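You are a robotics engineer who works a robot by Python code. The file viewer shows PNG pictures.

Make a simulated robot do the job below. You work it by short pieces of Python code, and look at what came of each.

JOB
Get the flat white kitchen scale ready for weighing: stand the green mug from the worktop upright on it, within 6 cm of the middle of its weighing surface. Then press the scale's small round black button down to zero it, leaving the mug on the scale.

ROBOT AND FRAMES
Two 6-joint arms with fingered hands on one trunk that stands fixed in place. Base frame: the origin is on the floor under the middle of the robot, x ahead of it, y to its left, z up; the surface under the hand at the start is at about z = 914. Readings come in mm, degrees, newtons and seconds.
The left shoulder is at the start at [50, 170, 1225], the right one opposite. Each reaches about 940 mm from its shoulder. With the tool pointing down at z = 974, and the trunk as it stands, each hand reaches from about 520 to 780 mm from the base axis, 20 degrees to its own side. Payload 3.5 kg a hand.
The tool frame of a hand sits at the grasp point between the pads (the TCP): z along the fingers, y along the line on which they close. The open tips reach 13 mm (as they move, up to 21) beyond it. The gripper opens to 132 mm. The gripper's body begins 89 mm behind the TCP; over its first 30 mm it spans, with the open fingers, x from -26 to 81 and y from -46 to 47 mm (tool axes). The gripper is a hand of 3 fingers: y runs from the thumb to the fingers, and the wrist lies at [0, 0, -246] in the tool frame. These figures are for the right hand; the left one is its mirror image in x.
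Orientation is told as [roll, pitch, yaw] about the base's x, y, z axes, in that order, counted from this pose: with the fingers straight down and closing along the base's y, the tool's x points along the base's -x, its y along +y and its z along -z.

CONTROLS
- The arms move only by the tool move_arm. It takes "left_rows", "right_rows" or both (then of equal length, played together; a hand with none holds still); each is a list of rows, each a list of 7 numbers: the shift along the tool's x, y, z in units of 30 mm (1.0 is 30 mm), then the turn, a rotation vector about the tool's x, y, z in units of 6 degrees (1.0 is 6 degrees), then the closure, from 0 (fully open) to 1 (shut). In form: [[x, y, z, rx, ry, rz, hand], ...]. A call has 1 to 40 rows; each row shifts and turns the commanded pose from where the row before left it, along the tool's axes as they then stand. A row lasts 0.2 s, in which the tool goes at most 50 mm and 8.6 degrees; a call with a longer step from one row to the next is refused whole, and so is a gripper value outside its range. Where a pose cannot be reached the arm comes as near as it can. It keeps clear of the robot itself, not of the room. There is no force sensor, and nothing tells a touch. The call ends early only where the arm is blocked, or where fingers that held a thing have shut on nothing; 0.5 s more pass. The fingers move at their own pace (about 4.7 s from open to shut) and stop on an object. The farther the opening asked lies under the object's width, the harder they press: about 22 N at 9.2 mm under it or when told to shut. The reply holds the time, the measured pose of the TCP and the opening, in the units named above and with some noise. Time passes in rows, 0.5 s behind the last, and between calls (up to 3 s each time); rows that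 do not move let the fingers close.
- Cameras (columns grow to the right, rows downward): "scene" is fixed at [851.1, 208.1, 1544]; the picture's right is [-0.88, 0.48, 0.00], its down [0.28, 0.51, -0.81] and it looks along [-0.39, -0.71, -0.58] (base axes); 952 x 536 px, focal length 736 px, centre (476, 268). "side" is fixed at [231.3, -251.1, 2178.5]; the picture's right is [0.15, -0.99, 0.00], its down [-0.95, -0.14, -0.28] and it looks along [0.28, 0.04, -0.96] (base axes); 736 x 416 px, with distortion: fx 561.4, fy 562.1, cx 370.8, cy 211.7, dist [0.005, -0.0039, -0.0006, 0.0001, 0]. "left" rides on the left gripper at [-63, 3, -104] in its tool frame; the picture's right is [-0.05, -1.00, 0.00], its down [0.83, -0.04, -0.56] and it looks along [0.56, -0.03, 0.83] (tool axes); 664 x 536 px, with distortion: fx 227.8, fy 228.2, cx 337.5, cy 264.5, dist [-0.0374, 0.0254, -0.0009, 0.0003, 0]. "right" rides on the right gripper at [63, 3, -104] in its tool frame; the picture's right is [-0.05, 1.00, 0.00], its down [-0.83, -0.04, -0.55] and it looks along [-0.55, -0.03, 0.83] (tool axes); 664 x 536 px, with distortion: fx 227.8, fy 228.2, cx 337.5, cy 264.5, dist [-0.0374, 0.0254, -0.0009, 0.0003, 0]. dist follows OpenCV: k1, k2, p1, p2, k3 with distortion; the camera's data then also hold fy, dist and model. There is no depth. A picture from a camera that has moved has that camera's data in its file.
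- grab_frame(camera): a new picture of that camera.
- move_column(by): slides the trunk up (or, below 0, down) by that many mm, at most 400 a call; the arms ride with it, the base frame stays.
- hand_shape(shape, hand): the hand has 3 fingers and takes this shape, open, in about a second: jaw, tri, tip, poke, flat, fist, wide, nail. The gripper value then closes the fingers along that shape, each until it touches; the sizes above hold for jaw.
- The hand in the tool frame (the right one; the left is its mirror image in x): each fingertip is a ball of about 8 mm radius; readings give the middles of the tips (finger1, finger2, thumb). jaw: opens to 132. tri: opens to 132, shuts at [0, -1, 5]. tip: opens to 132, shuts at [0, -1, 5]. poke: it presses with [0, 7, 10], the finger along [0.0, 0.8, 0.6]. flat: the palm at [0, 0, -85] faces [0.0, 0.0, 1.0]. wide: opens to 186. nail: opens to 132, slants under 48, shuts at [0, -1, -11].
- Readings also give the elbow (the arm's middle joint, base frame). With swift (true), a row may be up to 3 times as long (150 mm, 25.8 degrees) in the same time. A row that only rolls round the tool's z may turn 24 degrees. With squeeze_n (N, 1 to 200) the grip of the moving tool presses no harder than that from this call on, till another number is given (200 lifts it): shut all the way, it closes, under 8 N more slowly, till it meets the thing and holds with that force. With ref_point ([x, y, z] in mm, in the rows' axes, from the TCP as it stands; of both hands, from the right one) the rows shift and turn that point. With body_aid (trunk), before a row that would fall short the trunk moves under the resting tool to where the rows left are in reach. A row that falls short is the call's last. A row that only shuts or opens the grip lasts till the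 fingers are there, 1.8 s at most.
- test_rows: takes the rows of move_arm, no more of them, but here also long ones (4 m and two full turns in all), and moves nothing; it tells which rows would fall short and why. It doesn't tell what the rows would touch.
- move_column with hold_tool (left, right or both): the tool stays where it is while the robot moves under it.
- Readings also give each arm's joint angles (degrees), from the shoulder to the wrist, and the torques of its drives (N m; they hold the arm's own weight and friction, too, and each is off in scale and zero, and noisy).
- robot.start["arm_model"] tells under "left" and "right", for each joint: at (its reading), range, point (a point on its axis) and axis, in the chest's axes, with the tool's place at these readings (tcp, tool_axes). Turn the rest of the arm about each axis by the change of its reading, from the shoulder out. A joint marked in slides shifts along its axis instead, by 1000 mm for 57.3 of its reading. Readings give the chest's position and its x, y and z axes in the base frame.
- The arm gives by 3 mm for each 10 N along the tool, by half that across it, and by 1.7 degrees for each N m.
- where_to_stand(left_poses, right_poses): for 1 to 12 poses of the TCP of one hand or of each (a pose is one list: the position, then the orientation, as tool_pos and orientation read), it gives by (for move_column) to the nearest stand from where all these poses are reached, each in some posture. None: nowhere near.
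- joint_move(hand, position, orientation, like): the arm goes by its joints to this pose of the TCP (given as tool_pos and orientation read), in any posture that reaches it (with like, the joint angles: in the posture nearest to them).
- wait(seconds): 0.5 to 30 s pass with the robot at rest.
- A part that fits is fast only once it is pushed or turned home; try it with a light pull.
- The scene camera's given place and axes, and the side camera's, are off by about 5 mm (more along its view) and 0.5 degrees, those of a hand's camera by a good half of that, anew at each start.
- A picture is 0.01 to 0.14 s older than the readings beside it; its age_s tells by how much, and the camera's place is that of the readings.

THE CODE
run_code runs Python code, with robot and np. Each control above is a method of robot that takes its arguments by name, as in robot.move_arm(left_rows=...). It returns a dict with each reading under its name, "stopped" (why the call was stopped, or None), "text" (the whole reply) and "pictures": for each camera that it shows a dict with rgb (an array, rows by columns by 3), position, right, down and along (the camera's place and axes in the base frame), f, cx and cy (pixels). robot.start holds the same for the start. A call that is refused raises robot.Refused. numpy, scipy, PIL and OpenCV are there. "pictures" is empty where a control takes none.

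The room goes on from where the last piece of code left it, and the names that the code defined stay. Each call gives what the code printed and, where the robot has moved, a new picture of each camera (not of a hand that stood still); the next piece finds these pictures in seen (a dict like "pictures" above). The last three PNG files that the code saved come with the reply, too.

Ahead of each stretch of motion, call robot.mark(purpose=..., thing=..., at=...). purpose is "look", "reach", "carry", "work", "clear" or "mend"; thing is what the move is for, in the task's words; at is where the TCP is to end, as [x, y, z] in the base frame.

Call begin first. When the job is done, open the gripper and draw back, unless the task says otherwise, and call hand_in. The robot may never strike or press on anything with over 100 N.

Request:
begin()

```text
The code runs in /workdir/runs/start0.
time: 0.0
left_tool_pos: [535.7, -27.0, 1158.7]
left_orientation: [0.0, 0.0, -0.1]
left_finger_gap: 131.9
left_shape: jaw
left_fingertips: [[-11.6, 73.8, 5.2], [11.6, 74.2, 4.8], [0.8, -75.6, 3.8]]
left_joint angles: [-22.0, 109.0, 0.0, 7.6, 0.0, -109.0, 112.1]
left_joint torques: [-0.01, 12.26, -0.27, 6.55, -0.03, 0.12, -0.01]
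left_elbow: [444.3, 10.3, 1376.2]
right_tool_pos: [405.7, -531.4, 1212.9]
right_orientation: [0.0, 0.0, -0.1]
right_finger_gap: 132.1
right_shape: jaw
right_fingertips: [[12.0, 73.9, 4.9], [-11.7, 74.1, 4.8], [0.2, -75.7, 4.0]]
right_joint angles: [45.4, 115.0, 0.0, 7.9, 0.0, -115.0, -135.5]
right_joint torques: [-0.18, 12.46, 0.2, 9.67, -0.07, -0.02, 0.07]
right_elbow: [344.0, -466.7, 1418.3]
trunk travel left (down, up): [-710.0, 0.0]
chest position: [0.9, -0.2, 1224.8]
chest axes: [[1.0, 0.0004, -0.0007], [-0.0004, 1.0, 0.0007], [0.0007, -0.0007, 1.0]]
at 0 s; pictures: scene, right, left, side
```

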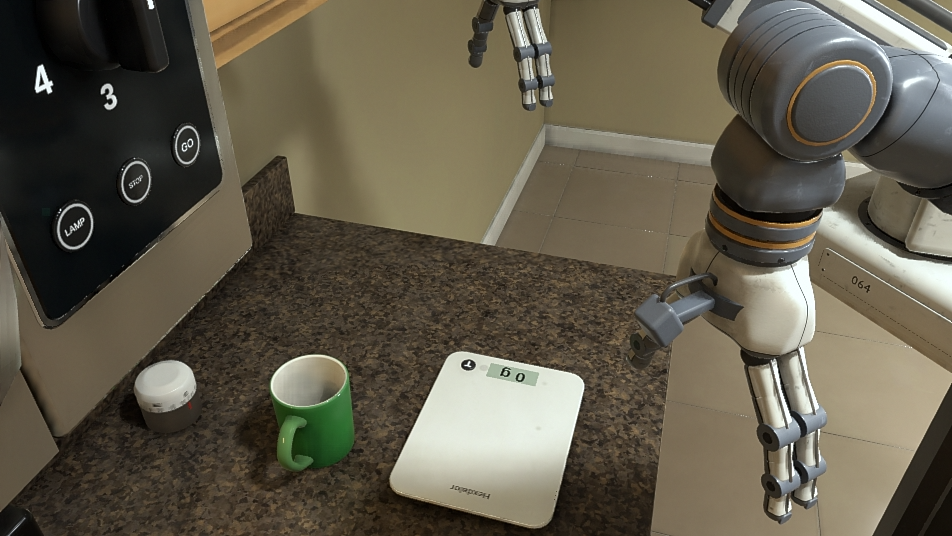

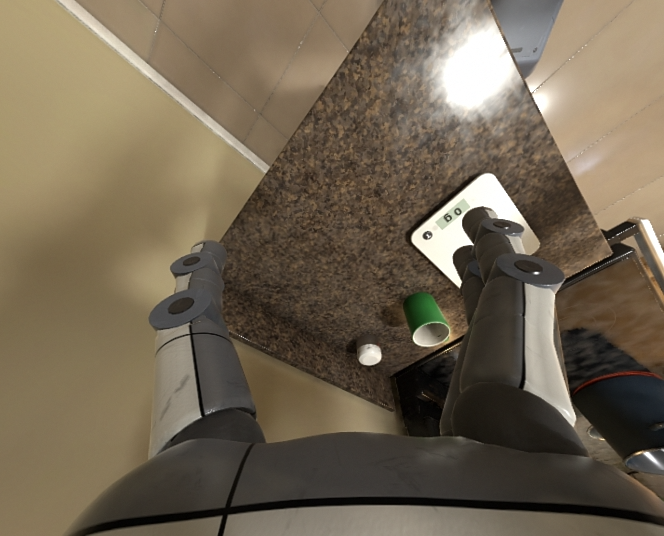

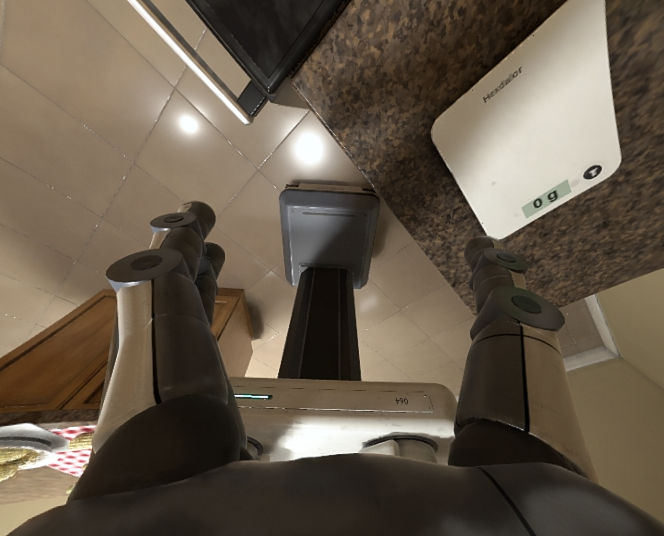

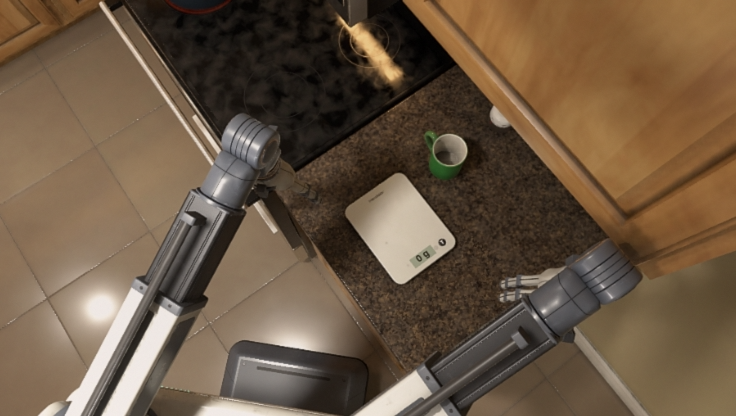

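```python
from PIL import Image
import cv2, json
S=robot.start
print(S.keys())
for k,p in S['pictures'].items():
    print(k,{a:(b if a!='rgb' else b.shape) for a,b in p.items()})
print(S['arm_model'])
def crop(p,box,s,name):
    im=Image.fromarray(np.array(p['rgb']).astype(np.uint8)).crop(box)
    im=im.resize((im.width*s,im.height*s),Image.BICUBIC); im.save(name)
P0=S['pictures']
crop(P0['scene'],(240,330,400,490),6,'a.png')
crop(P0['side'],(330,110,510,300),5,'b.png')
crop(P0['scene'],(370,330,610,536),4,'c.png')
```

```text
dict_keys(['stopped', 'text', 'time', 'left_tool_pos', 'left_orientation', 'left_finger_gap', 'left_shape', 'left_fingertips', 'left_joint angles', 'left_joint torques', 'left_elbow', 'right_tool_pos', 'right_orientation', 'right_finger_gap', 'right_shape', 'right_fingertips', 'right_joint angles', 'right_joint torques', 'right_elbow', 'trunk travel left (down, up)', 'chest position', 'chest axes', 'pictures', 'arm_model'])
scene {'position': array([ 851.1,  208.1, 1544. ]), 'right': array([-0.8778,  0.4791,  0.    ]), 'down': array([ 0.2801,  0.5132, -0.8113]), 'along': array([-0.3887, -0.7121, -0.5846]), 'f': 736.3, 'cx': 476.0, 'cy': 268.0, 'age_s': 0.037, 'rgb': (536, 952, 3)}
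right {'position': array([ 342.5, -527.5, 1318.5]), 'right': array([0.0523, 0.9986, 0.0015]), 'down': array([ 0.8306, -0.0444,  0.5551]), 'along': array([ 0.5544, -0.0278, -0.8318]), 'f': 227.8, 'cx': 337.5, 'cy': 264.5, 'fy': 228.2, 'dist': array([-0.0374,  0.0254, -0.0009,  0.0003,  0.    ]), 'model': 'radial', 'age_s': 0.029, 'rgb': (536, 664, 3)}
left {'position': array([ 597.4,  -23.4, 1260.3]), 'right': array([ 5.320e-02, -9.986e-01, -5.000e-04]), 'down': array([-0.8301, -0.0445,  0.5559]), 'along': array([-0.5552, -0.0292, -0.8313]), 'f': 227.8, 'cx': 337.5, 'cy': 264.5, 'fy': 228.2, 'dist': array([-0.0374,  0.0254, -0.0009,  0.0003,  0.    ]), 'model': 'radial', 'age_s': 0.036, 'rgb': (536, 664, 3)}
side {'position': array([ 231.3, -251.1, 2178.5]), 'right': array([ 0.1506, -0.9886,  0.    ]), 'down': array([-0.9489, -0.1446, -0.2806]), 'along': array([ 0.2774,  0.0423, -0.9598]), 'f': 561.4, 'cx': 370.8, 'cy': 211.7, 'fy': 562.1, 'dist': array([ 0.005 , -0.0039, -0.0006,  0.0001,  0.    ]), 'model': 'radial', 'age_s': 0.042, 'rgb': (416, 736, 3)}
{'left': {'at': [-22.04, 109.05, 0.0, 7.58, 0.0, -109.05, 112.06], 'range': [[-107.0, 107.0], [38.0, 138.0], [0.0, 0.0], [0.0, 16.0], [-164.0, 164.0], [-115.0, 115.0], [-172.0, 172.0]], 'point': [[49.2, 170.8, -129.3], [49.1, 170.9, 0.7], [311.9, 64.5, 98.9], [445.2, 10.6, 148.7], [445.2, 10.6, 148.7], [532.8, -24.9, 181.4], [532.9, -24.9, 116.4]], 'axis': [[-0.0007, 0.0007, 1.0], [-0.3752, -0.9269, 0.0004], [0.0, 0.0, 0.0], [0.8759, -0.3544, 0.3273], [-0.8759, 0.3544, -0.3273], [-0.3752, -0.927, 0.0003], [-0.0008, 0.0007, 1.0]], 'slides': [False, False, False, True, False, False, False], 'tcp': [533.0, -25.0, -64.9], 'tool_axes': [[-1.0, -0.0004, -0.0008], [-0.0004, 1.0, -0.0007], [0.0008, -0.0007, -1.0]]}, 'right': {'at':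 [45.45, 114.98, 0.0, 7.92, 0.0, -114.97, -135.46], 'range': [[-107.0, 107.0], [38.0, 138.0], [0.0, 0.0], [0.0, 16.0], [-164.0, 164.0], [-115.0, 115.0], [-172.0, 172.0]], 'point': [[49.2, -169.2, -129.1], [49.1, -169.1, 0.9], [239.8, -362.8, 127.9], [340.3, -465.0, 194.8], [340.3, -465.0, 194.8], [403.9, -529.6, 237.2], [404.0, -529.6, 172.2]], 'axis': [[0.0007, -0.0007, -1.0], [-0.7126, -0.7015, 0.0], [0.0, 0.0, 0.0], [0.6356, -0.6457, 0.4232], [0.6356, -0.6457, 0.4232], [-0.7126, -0.7015, 0.0], [0.0008, -0.0008, -1.0]], 'slides': [False, False, False, True, False, False, False], 'tcp': [404.1, -529.8, -9.2], 'tool_axes': [[-1.0, -0.0002, -0.0008], [-0.0002, 1.0, -0.0008], [0.0008, -0.0008, -1.0]]}}
at 0 s; pictures: a.png, b.png, c.png
```

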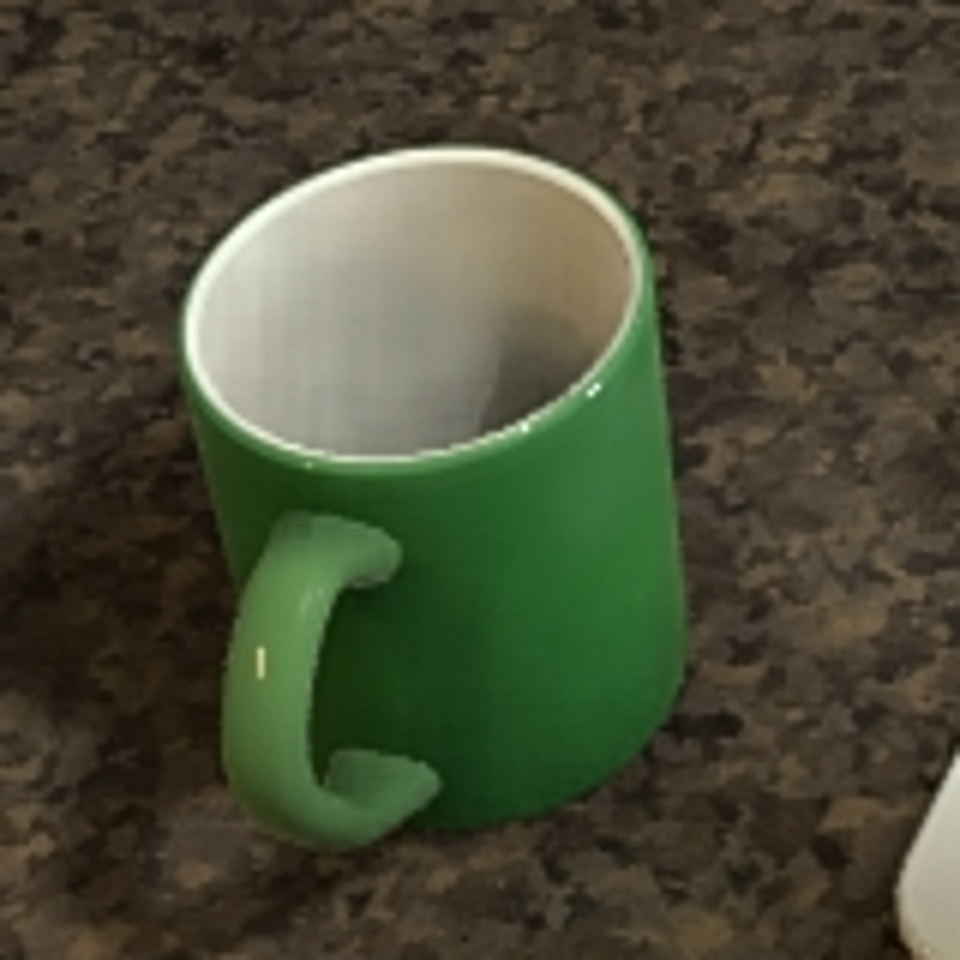

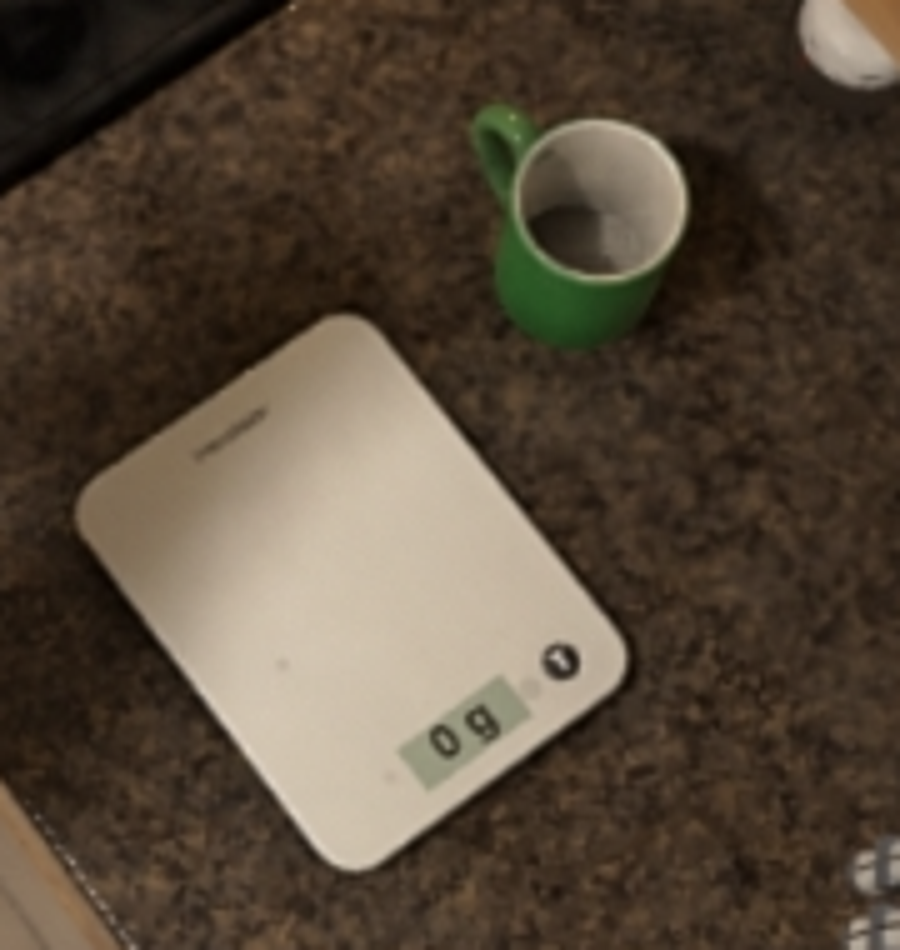

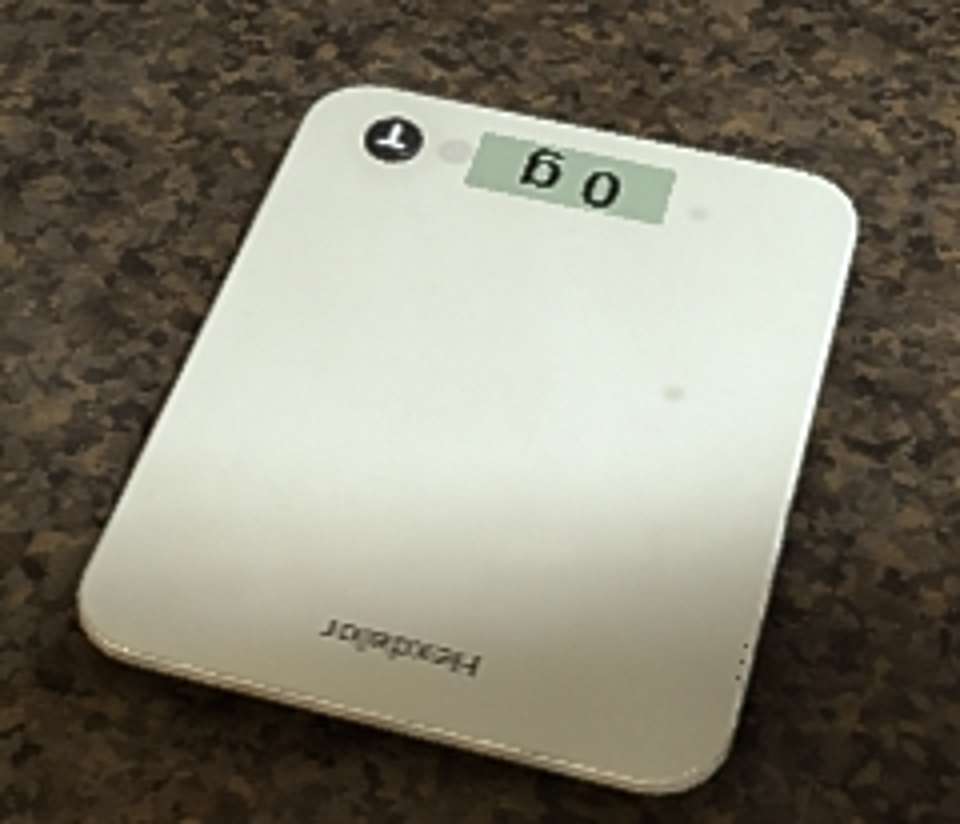

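```python
def ray(p,u,v):
    K=np.array([[p['f'],0,p['cx']],[0,p.get('fy',p['f']),p['cy']],[0,0,1.]])
    d=np.array(p.get('dist',np.zeros(5)),float)
    x,y=cv2.undistortPointsIter(np.array([[[u,v]]],float),K,d,None,None,(cv2.TERM_CRITERIA_COUNT|cv2.TERM_CRITERIA_EPS,100,1e-9))[0,0]
    r=x*np.array(p['right'])+y*np.array(p['down'])+np.array(p['along'])
    return np.array(p['position'],float), r/np.linalg.norm(r)
def onz(p,u,v,z):
    o,r=ray(p,u,v); return o+r*(z-o[2])/r[2]
def proj(p,X):
    X=np.atleast_2d(np.array(X,float))-np.array(p['position'])
    C=np.stack([X@np.array(p['right']),X@np.array(p['down']),X@np.array(p['along'])],1)
    K=np.array([[p['f'],0,p['cx']],[0,p.get('fy',p['f']),p['cy']],[0,0,1.]])
    d=np.array(p.get('dist',np.zeros(5)),float)
    return cv2.projectPoints(C,np.zeros(3),np.zeros(3),K,d)[0][:,0]
def tri(obs):
    A=np.zeros((3,3));b=np.zeros(3);rs=[]
    for p,u,v in obs:
        o,r=ray(p,u,v);M=np.eye(3)-np.outer(r,r);A+=M;b+=M@o;rs.append((o,M))
    X=np.linalg.solve(A,b)
    return X.round(1),[round(float(np.linalg.norm(M@(X-o))),1) for o,M in rs]
crop(P0['right'],(340,160,560,380),4,'a.png')
crop(P0['left'],(420,0,660,250),4,'b.png')
crop(P0['side'],(400,0,736,416),3,'c.png')
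```

```text
at 0 s; pictures: a.png, b.png, c.png
```

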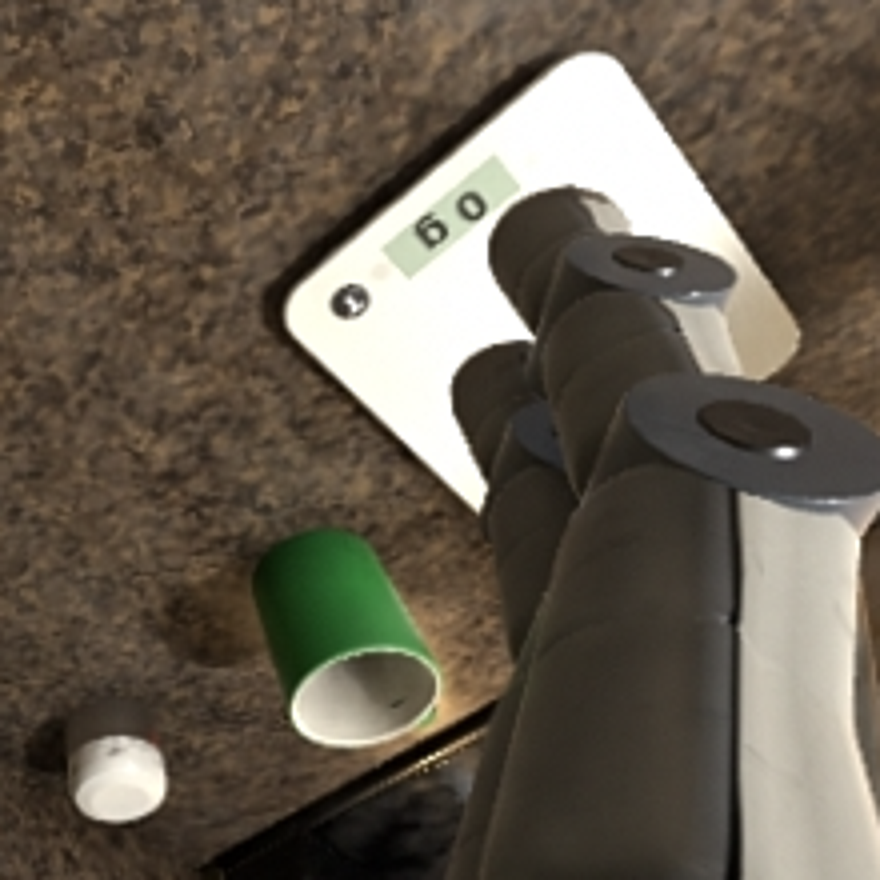

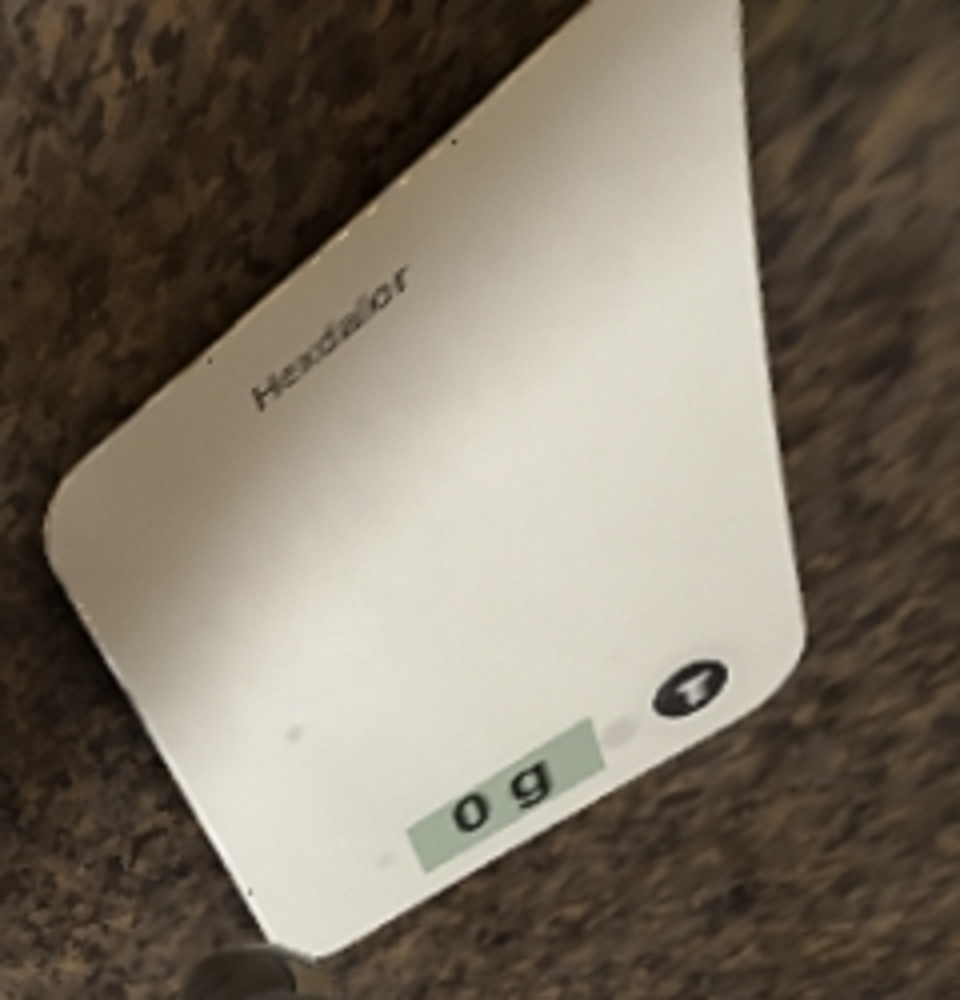

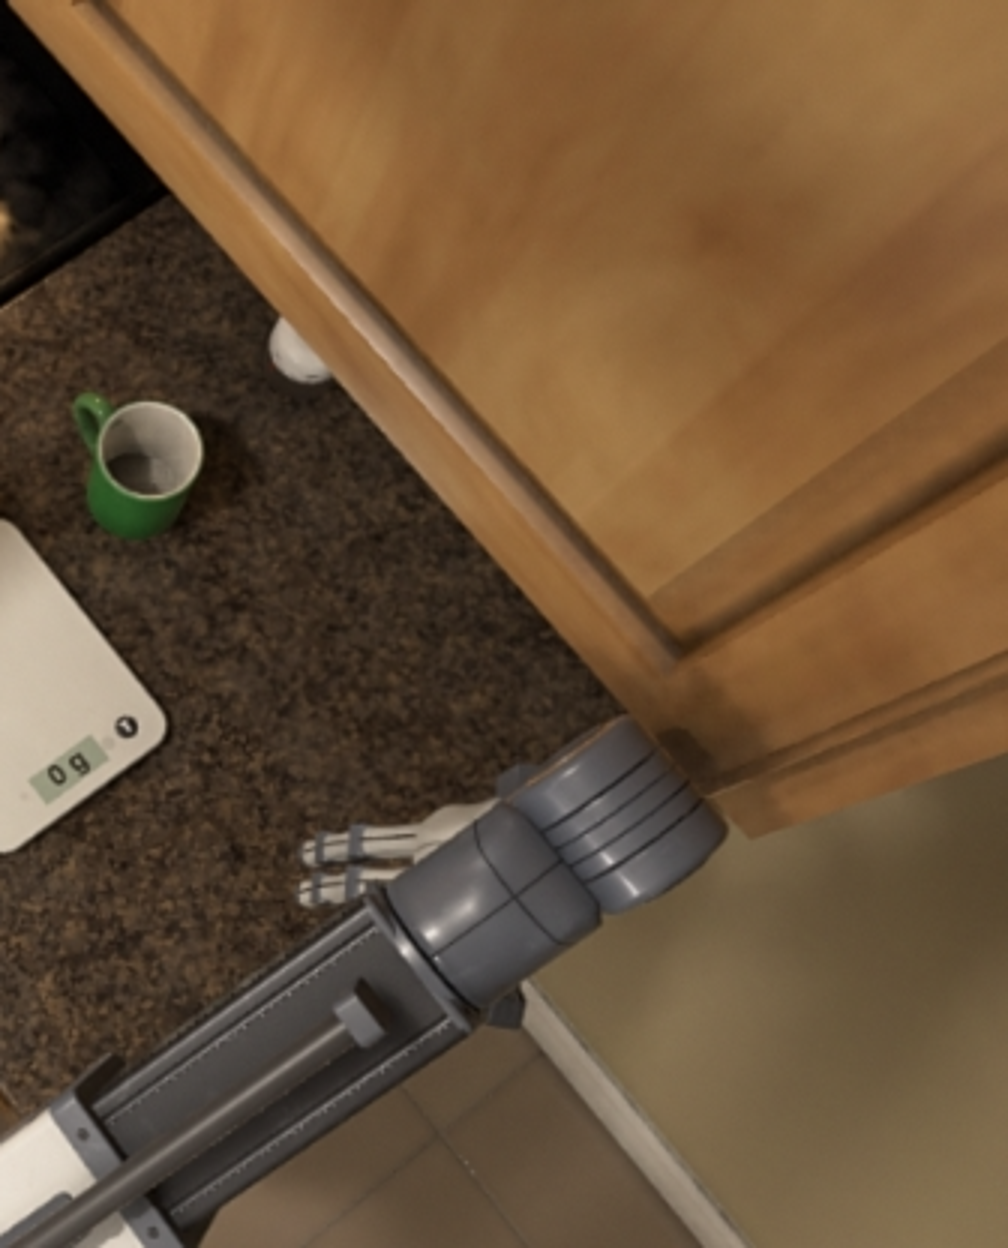

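```python
sc,sd,L,R=P0['scene'],P0['side'],P0['left'],P0['right']
def c_sc(X,Y): return (sc,370+X/4-.5,330+Y/4-.5)
def c_sd(X,Y): return (sd,330+X/5-.5,110+Y/5-.5)
def c_R(X,Y): return (R,340+X/4-.5,160+Y/4-.5)
def c_L(X,Y): return (L,420+X/4-.5,0+Y/4-.5)
def c_sm(X,Y): return (sc,240+X/6-.5,330+Y/6-.5)
pts={'button':[c_sc(393,139),c_sd(561,661),c_R(350,301),c_L(690,688)],
'd1':[c_sc(485,131),c_sd(532,716),c_R(383,246),c_L(605,768)],
'd2':[c_sc(464,185),c_sd(502,675),c_R(409,279),c_L(591,717)],
'd3':[c_sc(663,224),c_sd(397,749),c_R(522,187),c_L(405,827)],
'd4':[c_sc(677,170),c_sd(427,791),c_R(498,155),c_L(425,873)],
'spot':[c_sc(673,393),c_sd(283,664),c_L(293,733)],
'mugrim':[c_sm(413,304),c_sd(601,200),c_R(365,697)]}
for k,o in pts.items():
    print(k,tri(o))
    if len(o)==4: print('   hands',tri(o[2:]),' fixed',tri(o[:2]))
```

```text
button (array([ 546.1, -368.4,  932. ]), [1.5, 2.0, 3.8, 4.1])
   hands (array([ 545.3, -369.7,  932.9]), [3.7, 3.7])  fixed (array([ 546.8, -367.5,  931.5]), [1.4, 1.4])
d1 (array([ 519.2, -358.4,  931.7]), [2.2, 2.1, 4.3, 4.4])
   hands (array([ 518.3, -359.4,  933. ]), [4.1, 4.1])  fixed (array([ 519.9, -357.8,  930.5]), [1.8, 1.8])
d2 (array([ 536.1, -342.6,  931.2]), [1.9, 1.9, 3.6, 4.5])
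   hands (array([ 535.2, -343.9,  932.8]), [3.7, 3.7])  fixed (array([ 536.7, -341.8,  929.6]), [1.3, 1.3])
d3 (array([ 494.2, -300.3,  930.7]), [0.7, 2.2, 3.7, 4.3])
   hands (array([ 493.6, -302.1,  931.2]), [3.7, 3.7])  fixed (array([ 494.8, -298.7,  931.3]), [0.9, 0.9])
d4 (array([ 478.1, -316.1,  932.1]), [1.8, 2.4, 3.2, 3.9])
   hands (array([ 477.5, -317.4,  933.3]), [3.2, 3.2])  fixed (array([ 478.5, -315.2,  931.2]), [1.8, 1.8])
spot (array([ 527.2, -243.3,  932.6]), [1.1, 2.8, 2.7])
mugrim (array([ 739.3, -352.9, 1006.3]), [2.5, 1.2, 3.3])
at 0 s; pictures: none, as the robot has not moved
```

```python
zr=1007
for nm,f,ps in [('scene',c_sm,[(181,340),(460,144),(648,265),(370,470),(260,205),(570,410)]),('side',c_sd,[(512,200),(600,119),(689,200),(602,282)]),('right',c_R,[(290,710),(365,647),(441,683),(355,747)])]:
    Q=np.array([onz(*f(*q),zr)[:2] for q in ps])
    A=np.c_[2*Q,np.ones(len(Q))];s=np.linalg.lstsq(A,(Q**2).sum(1),rcond=None)[0]
    print(nm,s[:2],np.sqrt(s[2]+s[:2]@s[:2]))
print('handle',tri([c_sm(262,660),c_sd(490,120)]), onz(*c_sm(310,520),995),onz(*c_sm(265,680),975),onz(*c_sd(490,112),980))
print('bottom',onz(*c_sm(450,829),914),onz(*c_sm(600,783),914),onz(*c_sm(686,660),914),onz(*c_sd(578,350),914),onz(*c_R(315,529),914))
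# scale corners (edge intersections)
for nm,f,ps in [('scene',c_sc,[(328,90),(848,190),(718,785),(88,635)]),('side',c_sd,[(628,660),(352,871),(77,512),(348,313)])]:
    Q=np.array([onz(*f(*q),931) for q in ps]);print(nm,Q.round(0),Q.mean(0))
print('timer',tri([(sc,165,378),c_R(118,793)]))
# counter edges
for u,v in [(295,213),(672,275),(652,530),(250,255)]: print('counter',onz(sc,u,v,914).round(0))
for u,v in [(455,66),(297,172),(410,365)]: print('counter side',onz(sd,u,v,914).round(0))
# cupboard lower front edge: planes from two cameras
def plane(p,a,b):
    o,r1=ray(p,*a);_,r2=ray(p,*b);n=np.cross(r1,r2);n/=np.linalg.norm(n);return n,n@o
n1,d1=plane(sc,(217,68),(326,0))
for q in [(403,0),(455,62),(510,125),(607,237),(649,279)]:
    o,r=ray(sd,*q);t=(d1-n1@o)/(n1@r);print('cup',(o+t*r).round(0))
crop(sc,(150,0,600,260),2,'a.png')
```

```text
scene [ 739.42450886 -355.86748551] 39.623612022203126
side [ 740.33635582 -352.52207218] 39.558229639212726
right [ 735.20555433 -352.67439707] 39.47829069152045
handle (array([ 781.7, -301.2,  992.1]), [3.6, 3.6]) [ 768.89522673 -327.12651053  995.        ] [ 783.09361942 -315.61967807  975.        ] [ 787.90292292 -299.28896511  980.        ]
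bottom [ 756.97868804 -322.7836929   914.        ] [ 730.08790005 -319.77284631  914.        ] [ 706.28670994 -339.22774683  914.        ] [ 702.49015148 -358.60099089  914.        ] [ 698.43509554 -356.88125949  914.        ]
scene [[ 555. -398.  931.]
 [ 440. -286.  931.]
 [ 585. -134.  931.]
 [ 700. -247.  931.]] [ 569.65298449 -266.04530888  931.        ]
side [[ 551. -397.  931.]
 [ 436. -286.  931.]
 [ 582. -137.  931.]
 [ 698. -248.  931.]] [ 566.93761876 -266.69011135  931.        ]
timer (array([ 869.9, -474.1,  967.8]), [1.3, 1.3])
counter [ 618. -836.  914.]
counter [ 192. -408.  914.]
counter [491. -91. 914.]
counter [ 714. -751.  914.]
counter side [1009. -349.  914.]
counter side [668.  -6. 914.]
counter side [ 267. -332.  914.]
cup [ 838. -213. 1372.]
cup [ 733. -312. 1374.]
cup [ 636. -409. 1374.]
cup [ 478. -565. 1374.]
cup [ 425. -629. 1369.]
at 0 s; pictures: a.png
```

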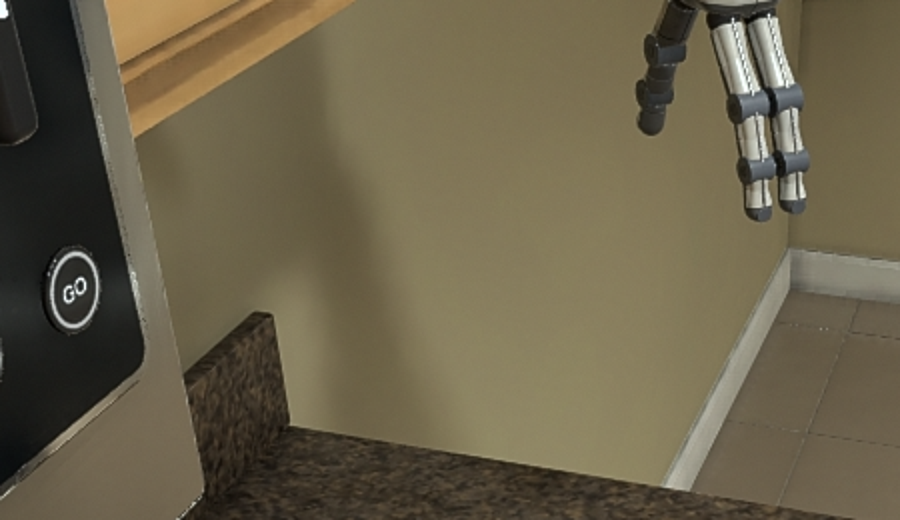

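```python
from scipy.spatial.transform import Rotation as Rot, Slerp
R0=np.diag([-1.,1,-1])
def Rof(o): return Rot.from_euler('xyz',o,degrees=True).as_matrix()@R0
def ori(Rm): return Rot.from_matrix(Rm@R0).as_euler('xyz',degrees=True)
p0=np.array(S['right_tool_pos']);Rs=Rof(S['right_orientation'])
for nm,u,v,xx in [('pip',527,267,23),('dip',501,225,22),('tpip',180,306,12),('tdip',190,262,11)]:
    o,r=ray(R,u,v);o=Rs.T@(o-p0);r=Rs.T@r;print(nm,(o+r*(xx-o[0])/r[0]).round(1))
def mkrows(p,Rm,poses,grips):
    rows=[]
    for (q,Q),g in zip(poses,grips):
        d=Rm.T@(q-p)/30;w=Rot.from_matrix(Rm.T@Q).as_rotvec(degrees=True)/6
        rows.append([*map(float,d),*map(float,w),float(g)]);p,Rm=q,Q
    return rows
def bez(ctrl,Ra,Rb,n,rot_end=1.0):
    from math import comb
    ctrl=np.array(ctrl,float);m=len(ctrl)-1
    tt=np.linspace(0,1,400)
    C=sum(comb(m,i)*((1-tt)**(m-i)*tt**i)[:,None]*ctrl[i] for i in range(m+1))
    ln=np.r_[0,np.cumsum(np.linalg.norm(np.diff(C,axis=0),axis=1))]
    sl=Slerp([0,1],Rot.from_matrix([Ra,Rb]));out=[]
    for k in range(1,n+1):
        a=(1-np.cos(np.pi*k/n))/2
        q=np.array([np.interp(a*ln[-1],ln,C[:,j]) for j in range(3)])
        out.append((q,sl(min(1,a/rot_end)).as_matrix()))
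    return out
def cupclear(q,Q):
    w=q-246*Q[:,2];s=(w[0]-w[1])/2**.5
    return np.hypot(max(0,719-s),max(0,1372-w[2]))
Rg=Rof([0,-13,35]);print(Rg.round(2))
mug=np.array([739,-354.])
fw=np.array([np.cos(np.radians(35)),np.sin(np.radians(35)),0])
pre=np.r_[mug,1040]-32*fw
path=bez([p0,[470,-420,1120],[600,-360,1045],pre],Rs,Rg,16)
for q,Q in path: print(q.round(0),round(cupclear(q,Q)))
rows=mkrows(p0,Rs,path,[0]*16)
print(np.abs(np.array(rows)).max(0))
print(robot.test_rows(right_rows=rows)['text'])
g=np.r_[mug,990]
allp=path+[(g,Rg),(g+[0,0,45],Rg),(np.array([576,-258,1035.]),Rg),(np.array([576,-258,1007.]),Rg)]
print(robot.test_rows(right_rows=mkrows(p0,Rs,allp,[0]*20))['text'])
```

```text
pip [ 23.   57.8 -51. ]
dip [ 22.   69.  -19.9]
tpip [ 12.  -52.2 -50. ]
tdip [ 11.  -65.6 -20.2]
[[-0.8  -0.57  0.18]
 [-0.56  0.82  0.13]
 [-0.22 -0.   -0.97]]
[ 407. -529. 1211.] 57
[ 412. -521. 1204.] 60
[ 421. -508. 1193.] 64
[ 433. -491. 1178.] 69
[ 450. -472. 1161.] 72
[ 472. -452. 1141.] 73
[ 498. -432. 1121.] 70
[ 527. -413. 1102.] 69
[ 559. -397. 1084.] 69
[ 592. -385. 1069.] 72
[ 624. -377. 1057.] 76
[ 654. -372. 1048.] 82
[ 679. -371. 1044.] 88
[ 697. -371. 1041.] 91
[ 709. -372. 1040.] 92
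[ 713. -372. 1040.] 92
[1.09773783 0.58215405 0.75630483 0.06473344 0.20468522 0.56815807
 0.        ]
every row is in reach
right fingertips at the last pose, as now bent (base frame): [[661.0, -316.0, 1034.0], [680.0, -303.0, 1039.0], [756.0, -432.0, 1037.0]]
every row is in reach
right fingertips at the last pose, as now bent (base frame): [[524.0, -202.0, 1000.0], [543.0, -189.0, 1006.0], [619.0, -317.0, 1004.0]]
at 0 s; pictures: scene, side
```

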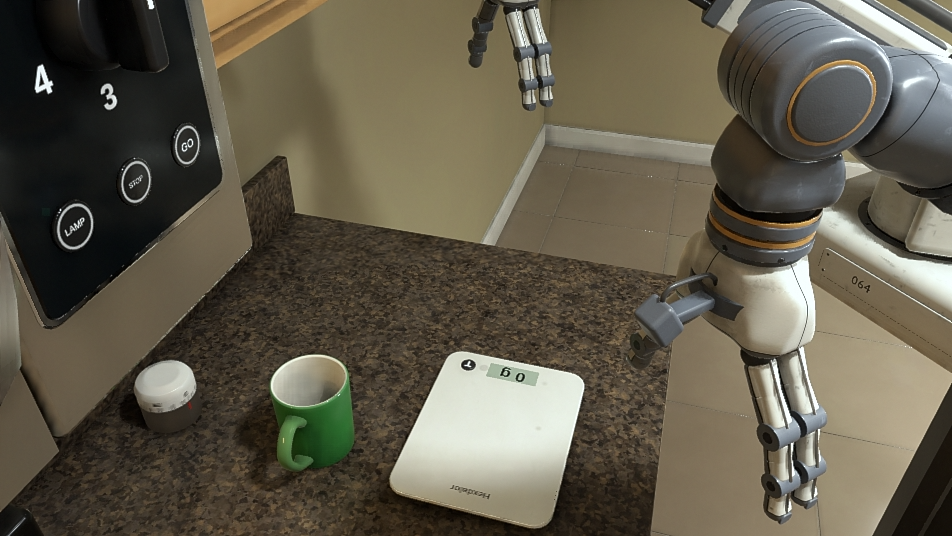

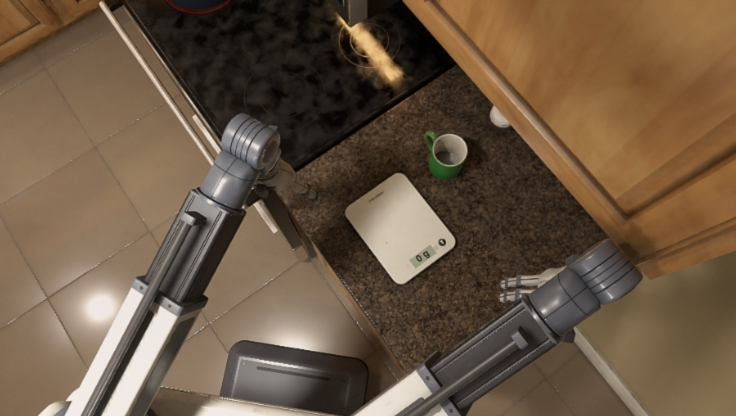

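```python
path=bez([p0,[455,-410,1115],[595,-355,1045],pre],Rs,Rg,16)
print([round(cupclear(*a)) for a in path])
robot.mark(purpose='reach',thing='green mug',at=[739,-354,988])
r=robot.move_arm(right_rows=mkrows(p0,Rs,path,[0]*16));print(r['text'])
cp,cR=path[-1]
```

```text
[58, 62, 68, 74, 79, 81, 80, 78, 77, 77, 79, 83, 88, 91, 92, 92]
time: 4.2
left_tool_pos: [536.0, -27.2, 1158.4]
left_orientation: [0.1, 0.1, -0.1]
left_finger_gap: 131.9
left_shape: jaw
left_fingertips: [[-11.6, 73.8, 5.2], [11.6, 74.2, 4.8], [0.8, -75.6, 3.8]]
left_joint angles: [-22.1, 109.0, 0.0, 7.6, 0.0, -109.1, 112.1]
left_joint torques: [0.03, 12.34, -0.16, 6.98, -0.02, 0.12, 0.01]
left_elbow: [447.1, 9.8, 1371.1]
right_tool_pos: [712.0, -370.9, 1039.7]
right_orientation: [-0.2, -12.8, 35.0]
right_finger_gap: 132.1
right_shape: jaw
right_fingertips: [[12.0, 73.9, 4.9], [-11.7, 74.1, 4.8], [0.2, -75.7, 4.0]]
right_joint angles: [20.6, 95.0, 0.0, 13.7, 10.5, -87.5, -145.3]
right_joint torques: [-0.79, 16.13, -0.13, 2.91, 0.1, 0.0, -0.01]
right_elbow: [569.7, -364.2, 1273.0]
right joints allow a turn about the tool's z of: [310.0, -20.0]
trunk travel left (down, up): [-710.0, 0.0]
chest position: [1.3, 0.0, 1224.8]
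chest axes: [[1.0, 0.0, -0.001], [0.0, 1.0, 0.0005], [0.001, -0.0005, 1.0]]
at 4 s; pictures: scene, right, side
```

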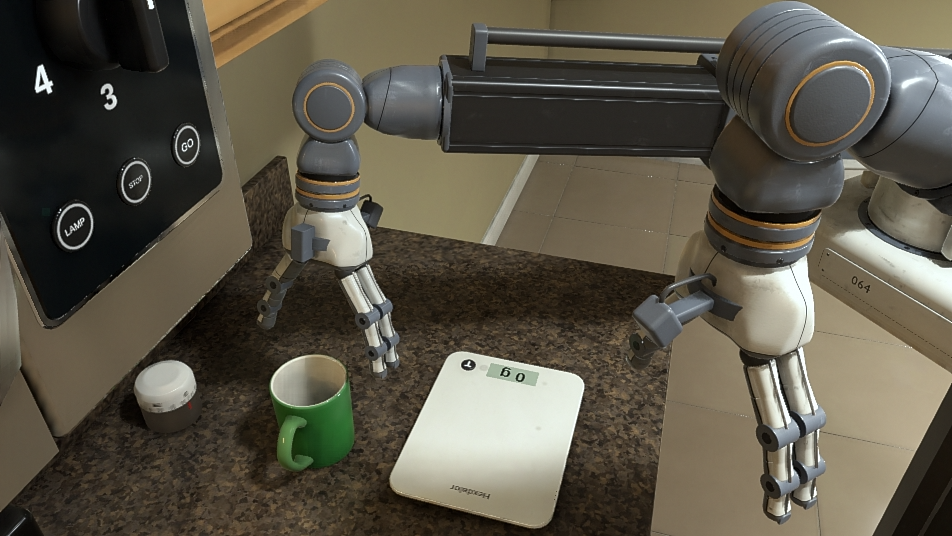

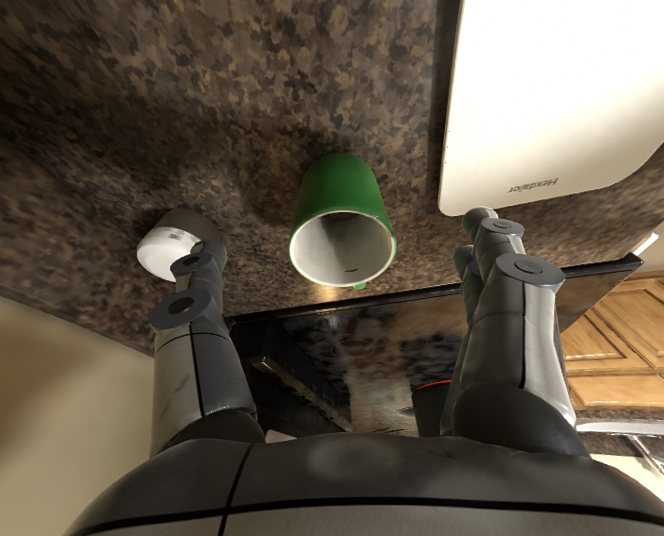

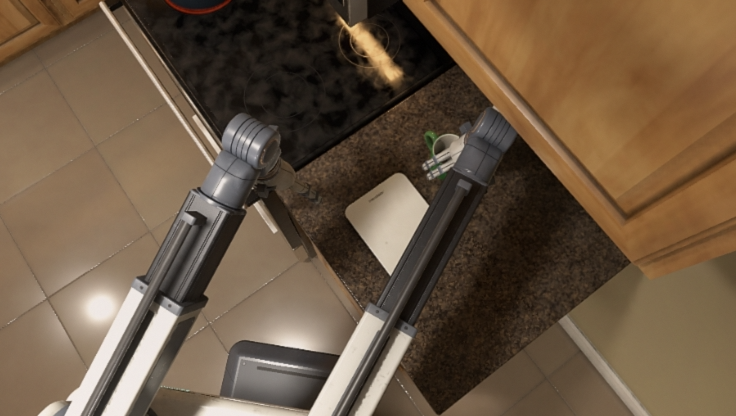

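```python
P1=dict(seen);R1=P1['right']
print({a:b for a,b in R1.items() if a!='rgb'})
def overlay(p,box,s,name,curves):
    im=Image.fromarray(np.array(p['rgb']).astype(np.uint8)).crop(box)
    im=np.array(im.resize((im.width*s,im.height*s),Image.BICUBIC))
    for C in curves:
        for u,v in proj(p,C):
            cv2.circle(im,(int((u+.5-box[0])*s),int((v+.5-box[1])*s)),2,(255,0,0),-1)
    Image.fromarray(im).save(name)
th=np.linspace(0,2*np.pi,36,endpoint=False)
def circ(c,rad,z): return np.c_[c[0]+rad*np.cos(th),c[1]+rad*np.sin(th),np.full(36,z)]
overlay(R1,(265,140,425,300),6,'a.png',[circ(mug,39.6,1007),circ(mug,39.6,914)])
tips=np.array(r['right_tool_pos'])+np.array(r['right_fingertips'])@Rof(r['right_orientation']).T
overlay(P1['scene'],(240,280,440,480),5,'b.png',[tips,circ(mug,39.6,1007),circ(mug,39.6,914)])
```

```text
{'position': array([ 638.8, -415. , 1129.4]), 'right': array([-0.5303,  0.8478,  0.0087]), 'down': array([0.5865, 0.3595, 0.7258]), 'along': array([ 0.6122,  0.39  , -0.6878]), 'f': 227.8, 'cx': 337.5, 'cy': 264.5, 'fy': 228.2, 'dist': array([-0.0374,  0.0254, -0.0009,  0.0003,  0.    ]), 'model': 'radial', 'age_s': 0.023}
at 4 s; pictures: a.png, b.png
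```

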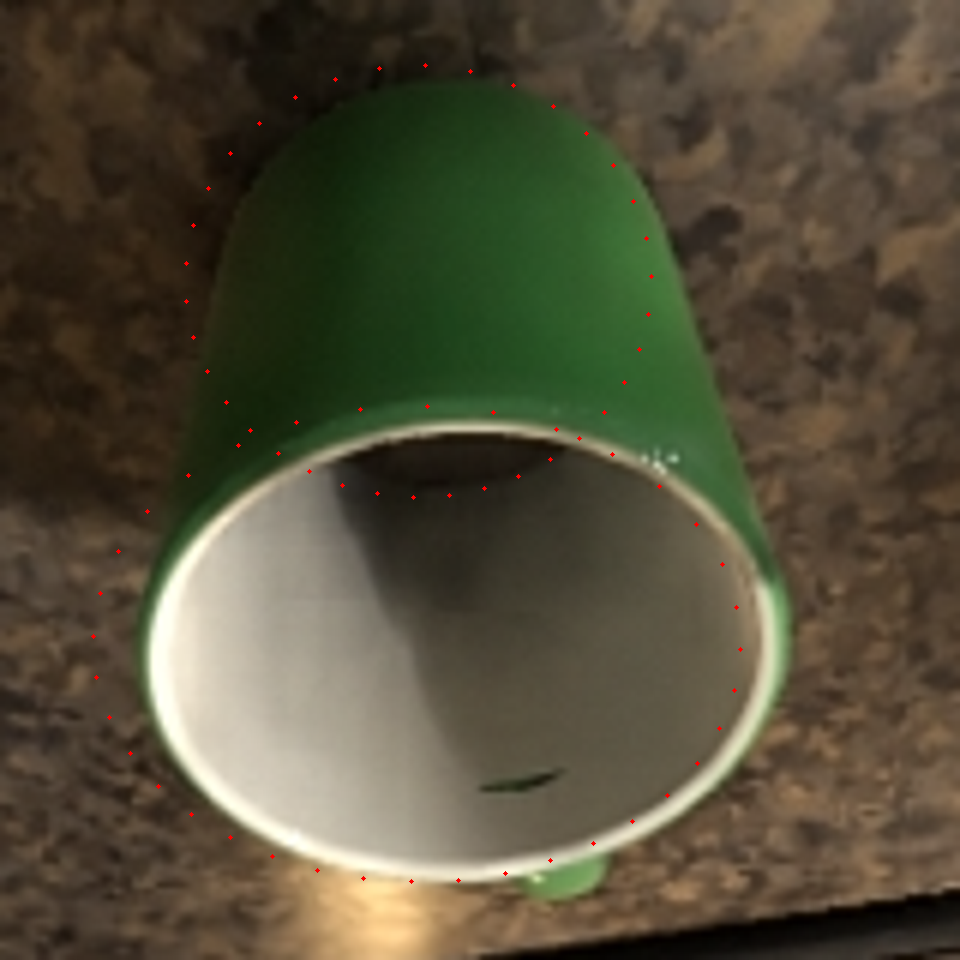

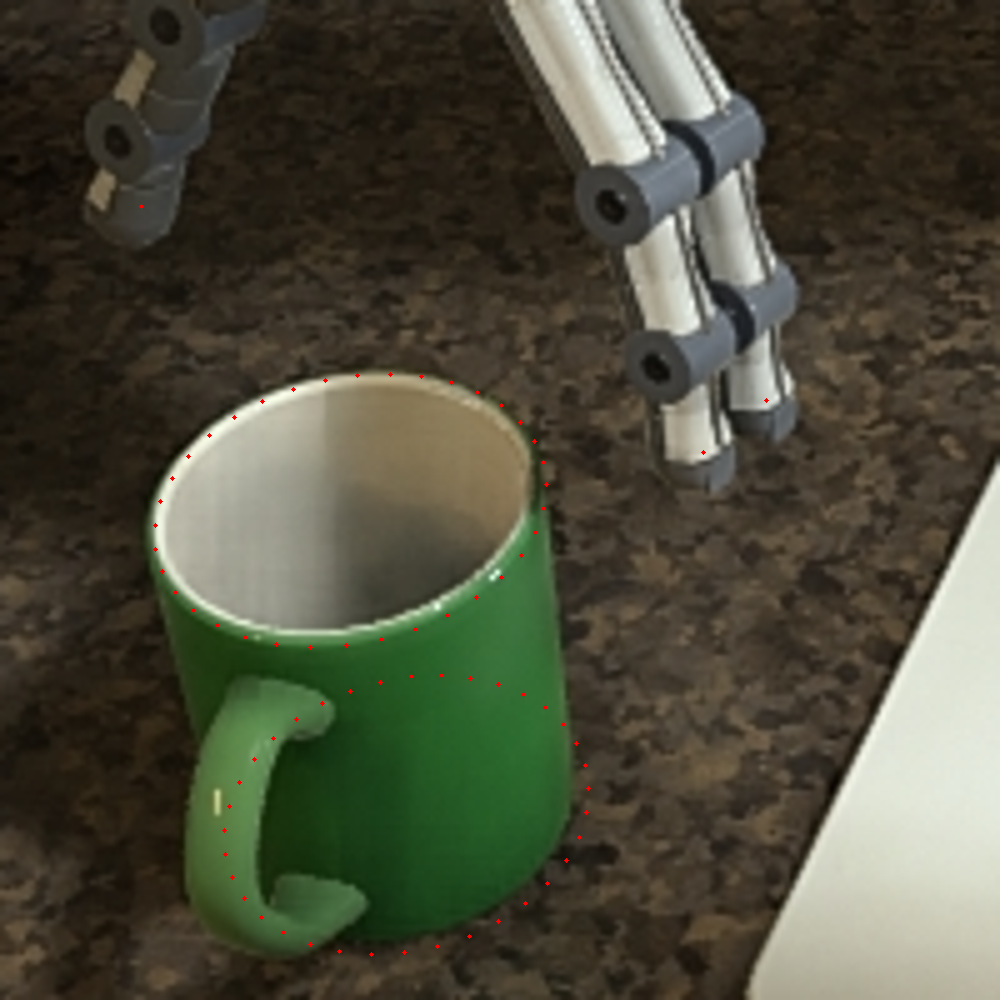

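```python
def ball(p,c,rad=8):
    d=c-np.array(p['position']);d/=np.linalg.norm(d);a=np.cross(d,[0,0,1.]);a/=np.linalg.norm(a);b=np.cross(d,a)
    return c+rad*(np.outer(np.cos(th),a)+np.outer(np.sin(th),b))
overlay(R1,(160,190,540,310),4,'a.png',[ball(R1,tips[0]),ball(R1,tips[1]),ball(R1,tips[2],9)])
Q=np.array([onz(R1,265+a/6-.5,140+b/6-.5,1007)[:2] for a,b in [(139,650),(792,640),(460,883),(470,410),(250,830),(680,812)]])
A=np.c_[2*Q,np.ones(len(Q))];s=np.linalg.lstsq(A,(Q**2).sum(1),rcond=None)[0]
print(s[:2],np.sqrt(s[2]+s[:2]@s[:2]))
Rm=Rof(r['right_orientation']);print(Rm.T@(R1['position']-np.array(r['right_tool_pos'])))
```

```text
[ 736.31603208 -349.2760515 ] 39.63312510871068
[  63.26506743    5.48989076 -106.3791913 ]
at 4 s; pictures: a.png
```

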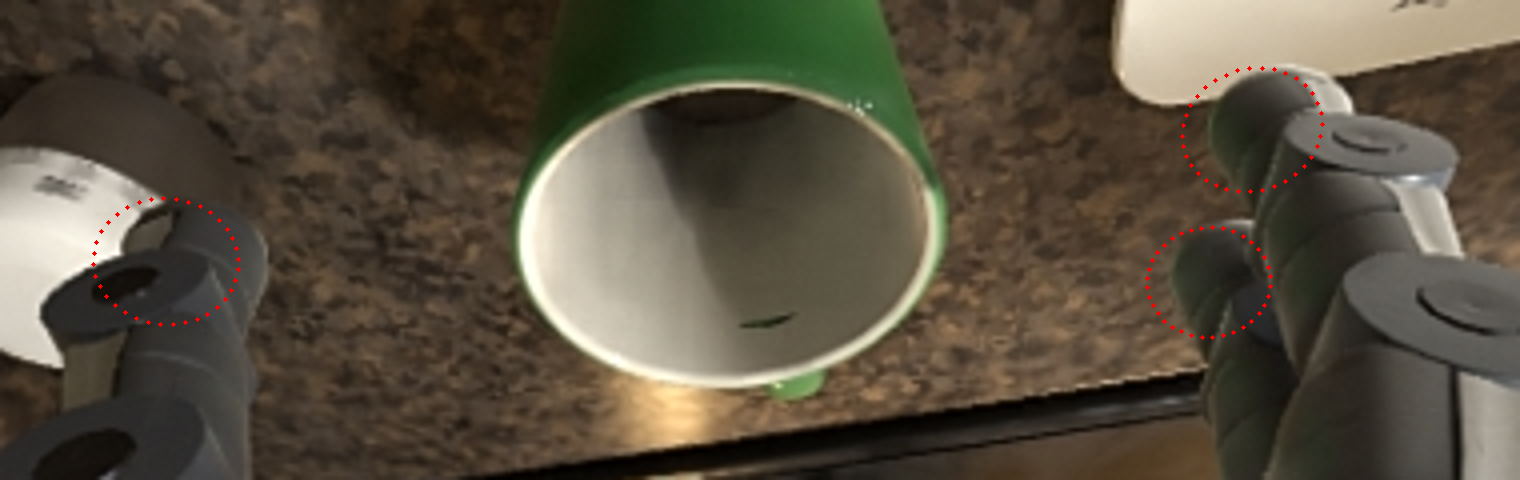

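```python
mug=np.array([738.7,-353.])
g=np.r_[mug,984]-1.5*fw
path=bez([cp,g+[0,0,35]-6*fw,g],cR,Rg,7)
rows=mkrows(cp,cR,path,np.linspace(0.03,0.21,7))+[[0,0,0,0,0,0,1.0]]
robot.mark(purpose='reach',thing='green mug',at=g.tolist())
r=robot.move_arm(right_rows=rows);print(r['text'])
cp,cR=path[-1]
```

```text
time: 8.0
left_tool_pos: [536.2, -27.2, 1158.4]
left_orientation: [0.1, 0.1, -0.1]
left_finger_gap: 131.9
left_shape: jaw
left_fingertips: [[-11.6, 73.8, 5.2], [11.6, 74.2, 4.8], [0.8, -75.6, 3.8]]
left_joint angles: [-22.1, 109.0, 0.0, 7.6, 0.0, -109.1, 112.1]
left_joint torques: [0.06, 12.32, -0.21, 6.8, -0.02, 0.11, 0.0]
left_elbow: [447.1, 9.8, 1371.1]
right_tool_pos: [735.6, -352.8, 984.2]
right_orientation: [0.0, -12.8, 34.9]
right_finger_gap: 69.7
right_shape: jaw
right_fingertips: [[11.4, 42.0, 4.8], [-11.8, 41.8, 4.7], [-0.5, -46.8, 3.7]]
right_joint angles: [18.4, 90.1, 0.0, 14.6, 10.2, -82.4, -144.0]
right_joint torques: [-0.47, 17.42, 0.4, 0.75, 0.23, 0.1, 0.06]
right_elbow: [594.1, -351.6, 1223.4]
right joints allow a turn about the tool's z of: [310.0, -20.0]
trunk travel left (down, up): [-710.0, 0.0]
chest position: [1.4, -0.1, 1224.7]
chest axes: [[1.0, 0.0, -0.0011], [0.0, 1.0, 0.0006], [0.0011, -0.0006, 1.0]]
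at 8 s; pictures: scene, right, side
```

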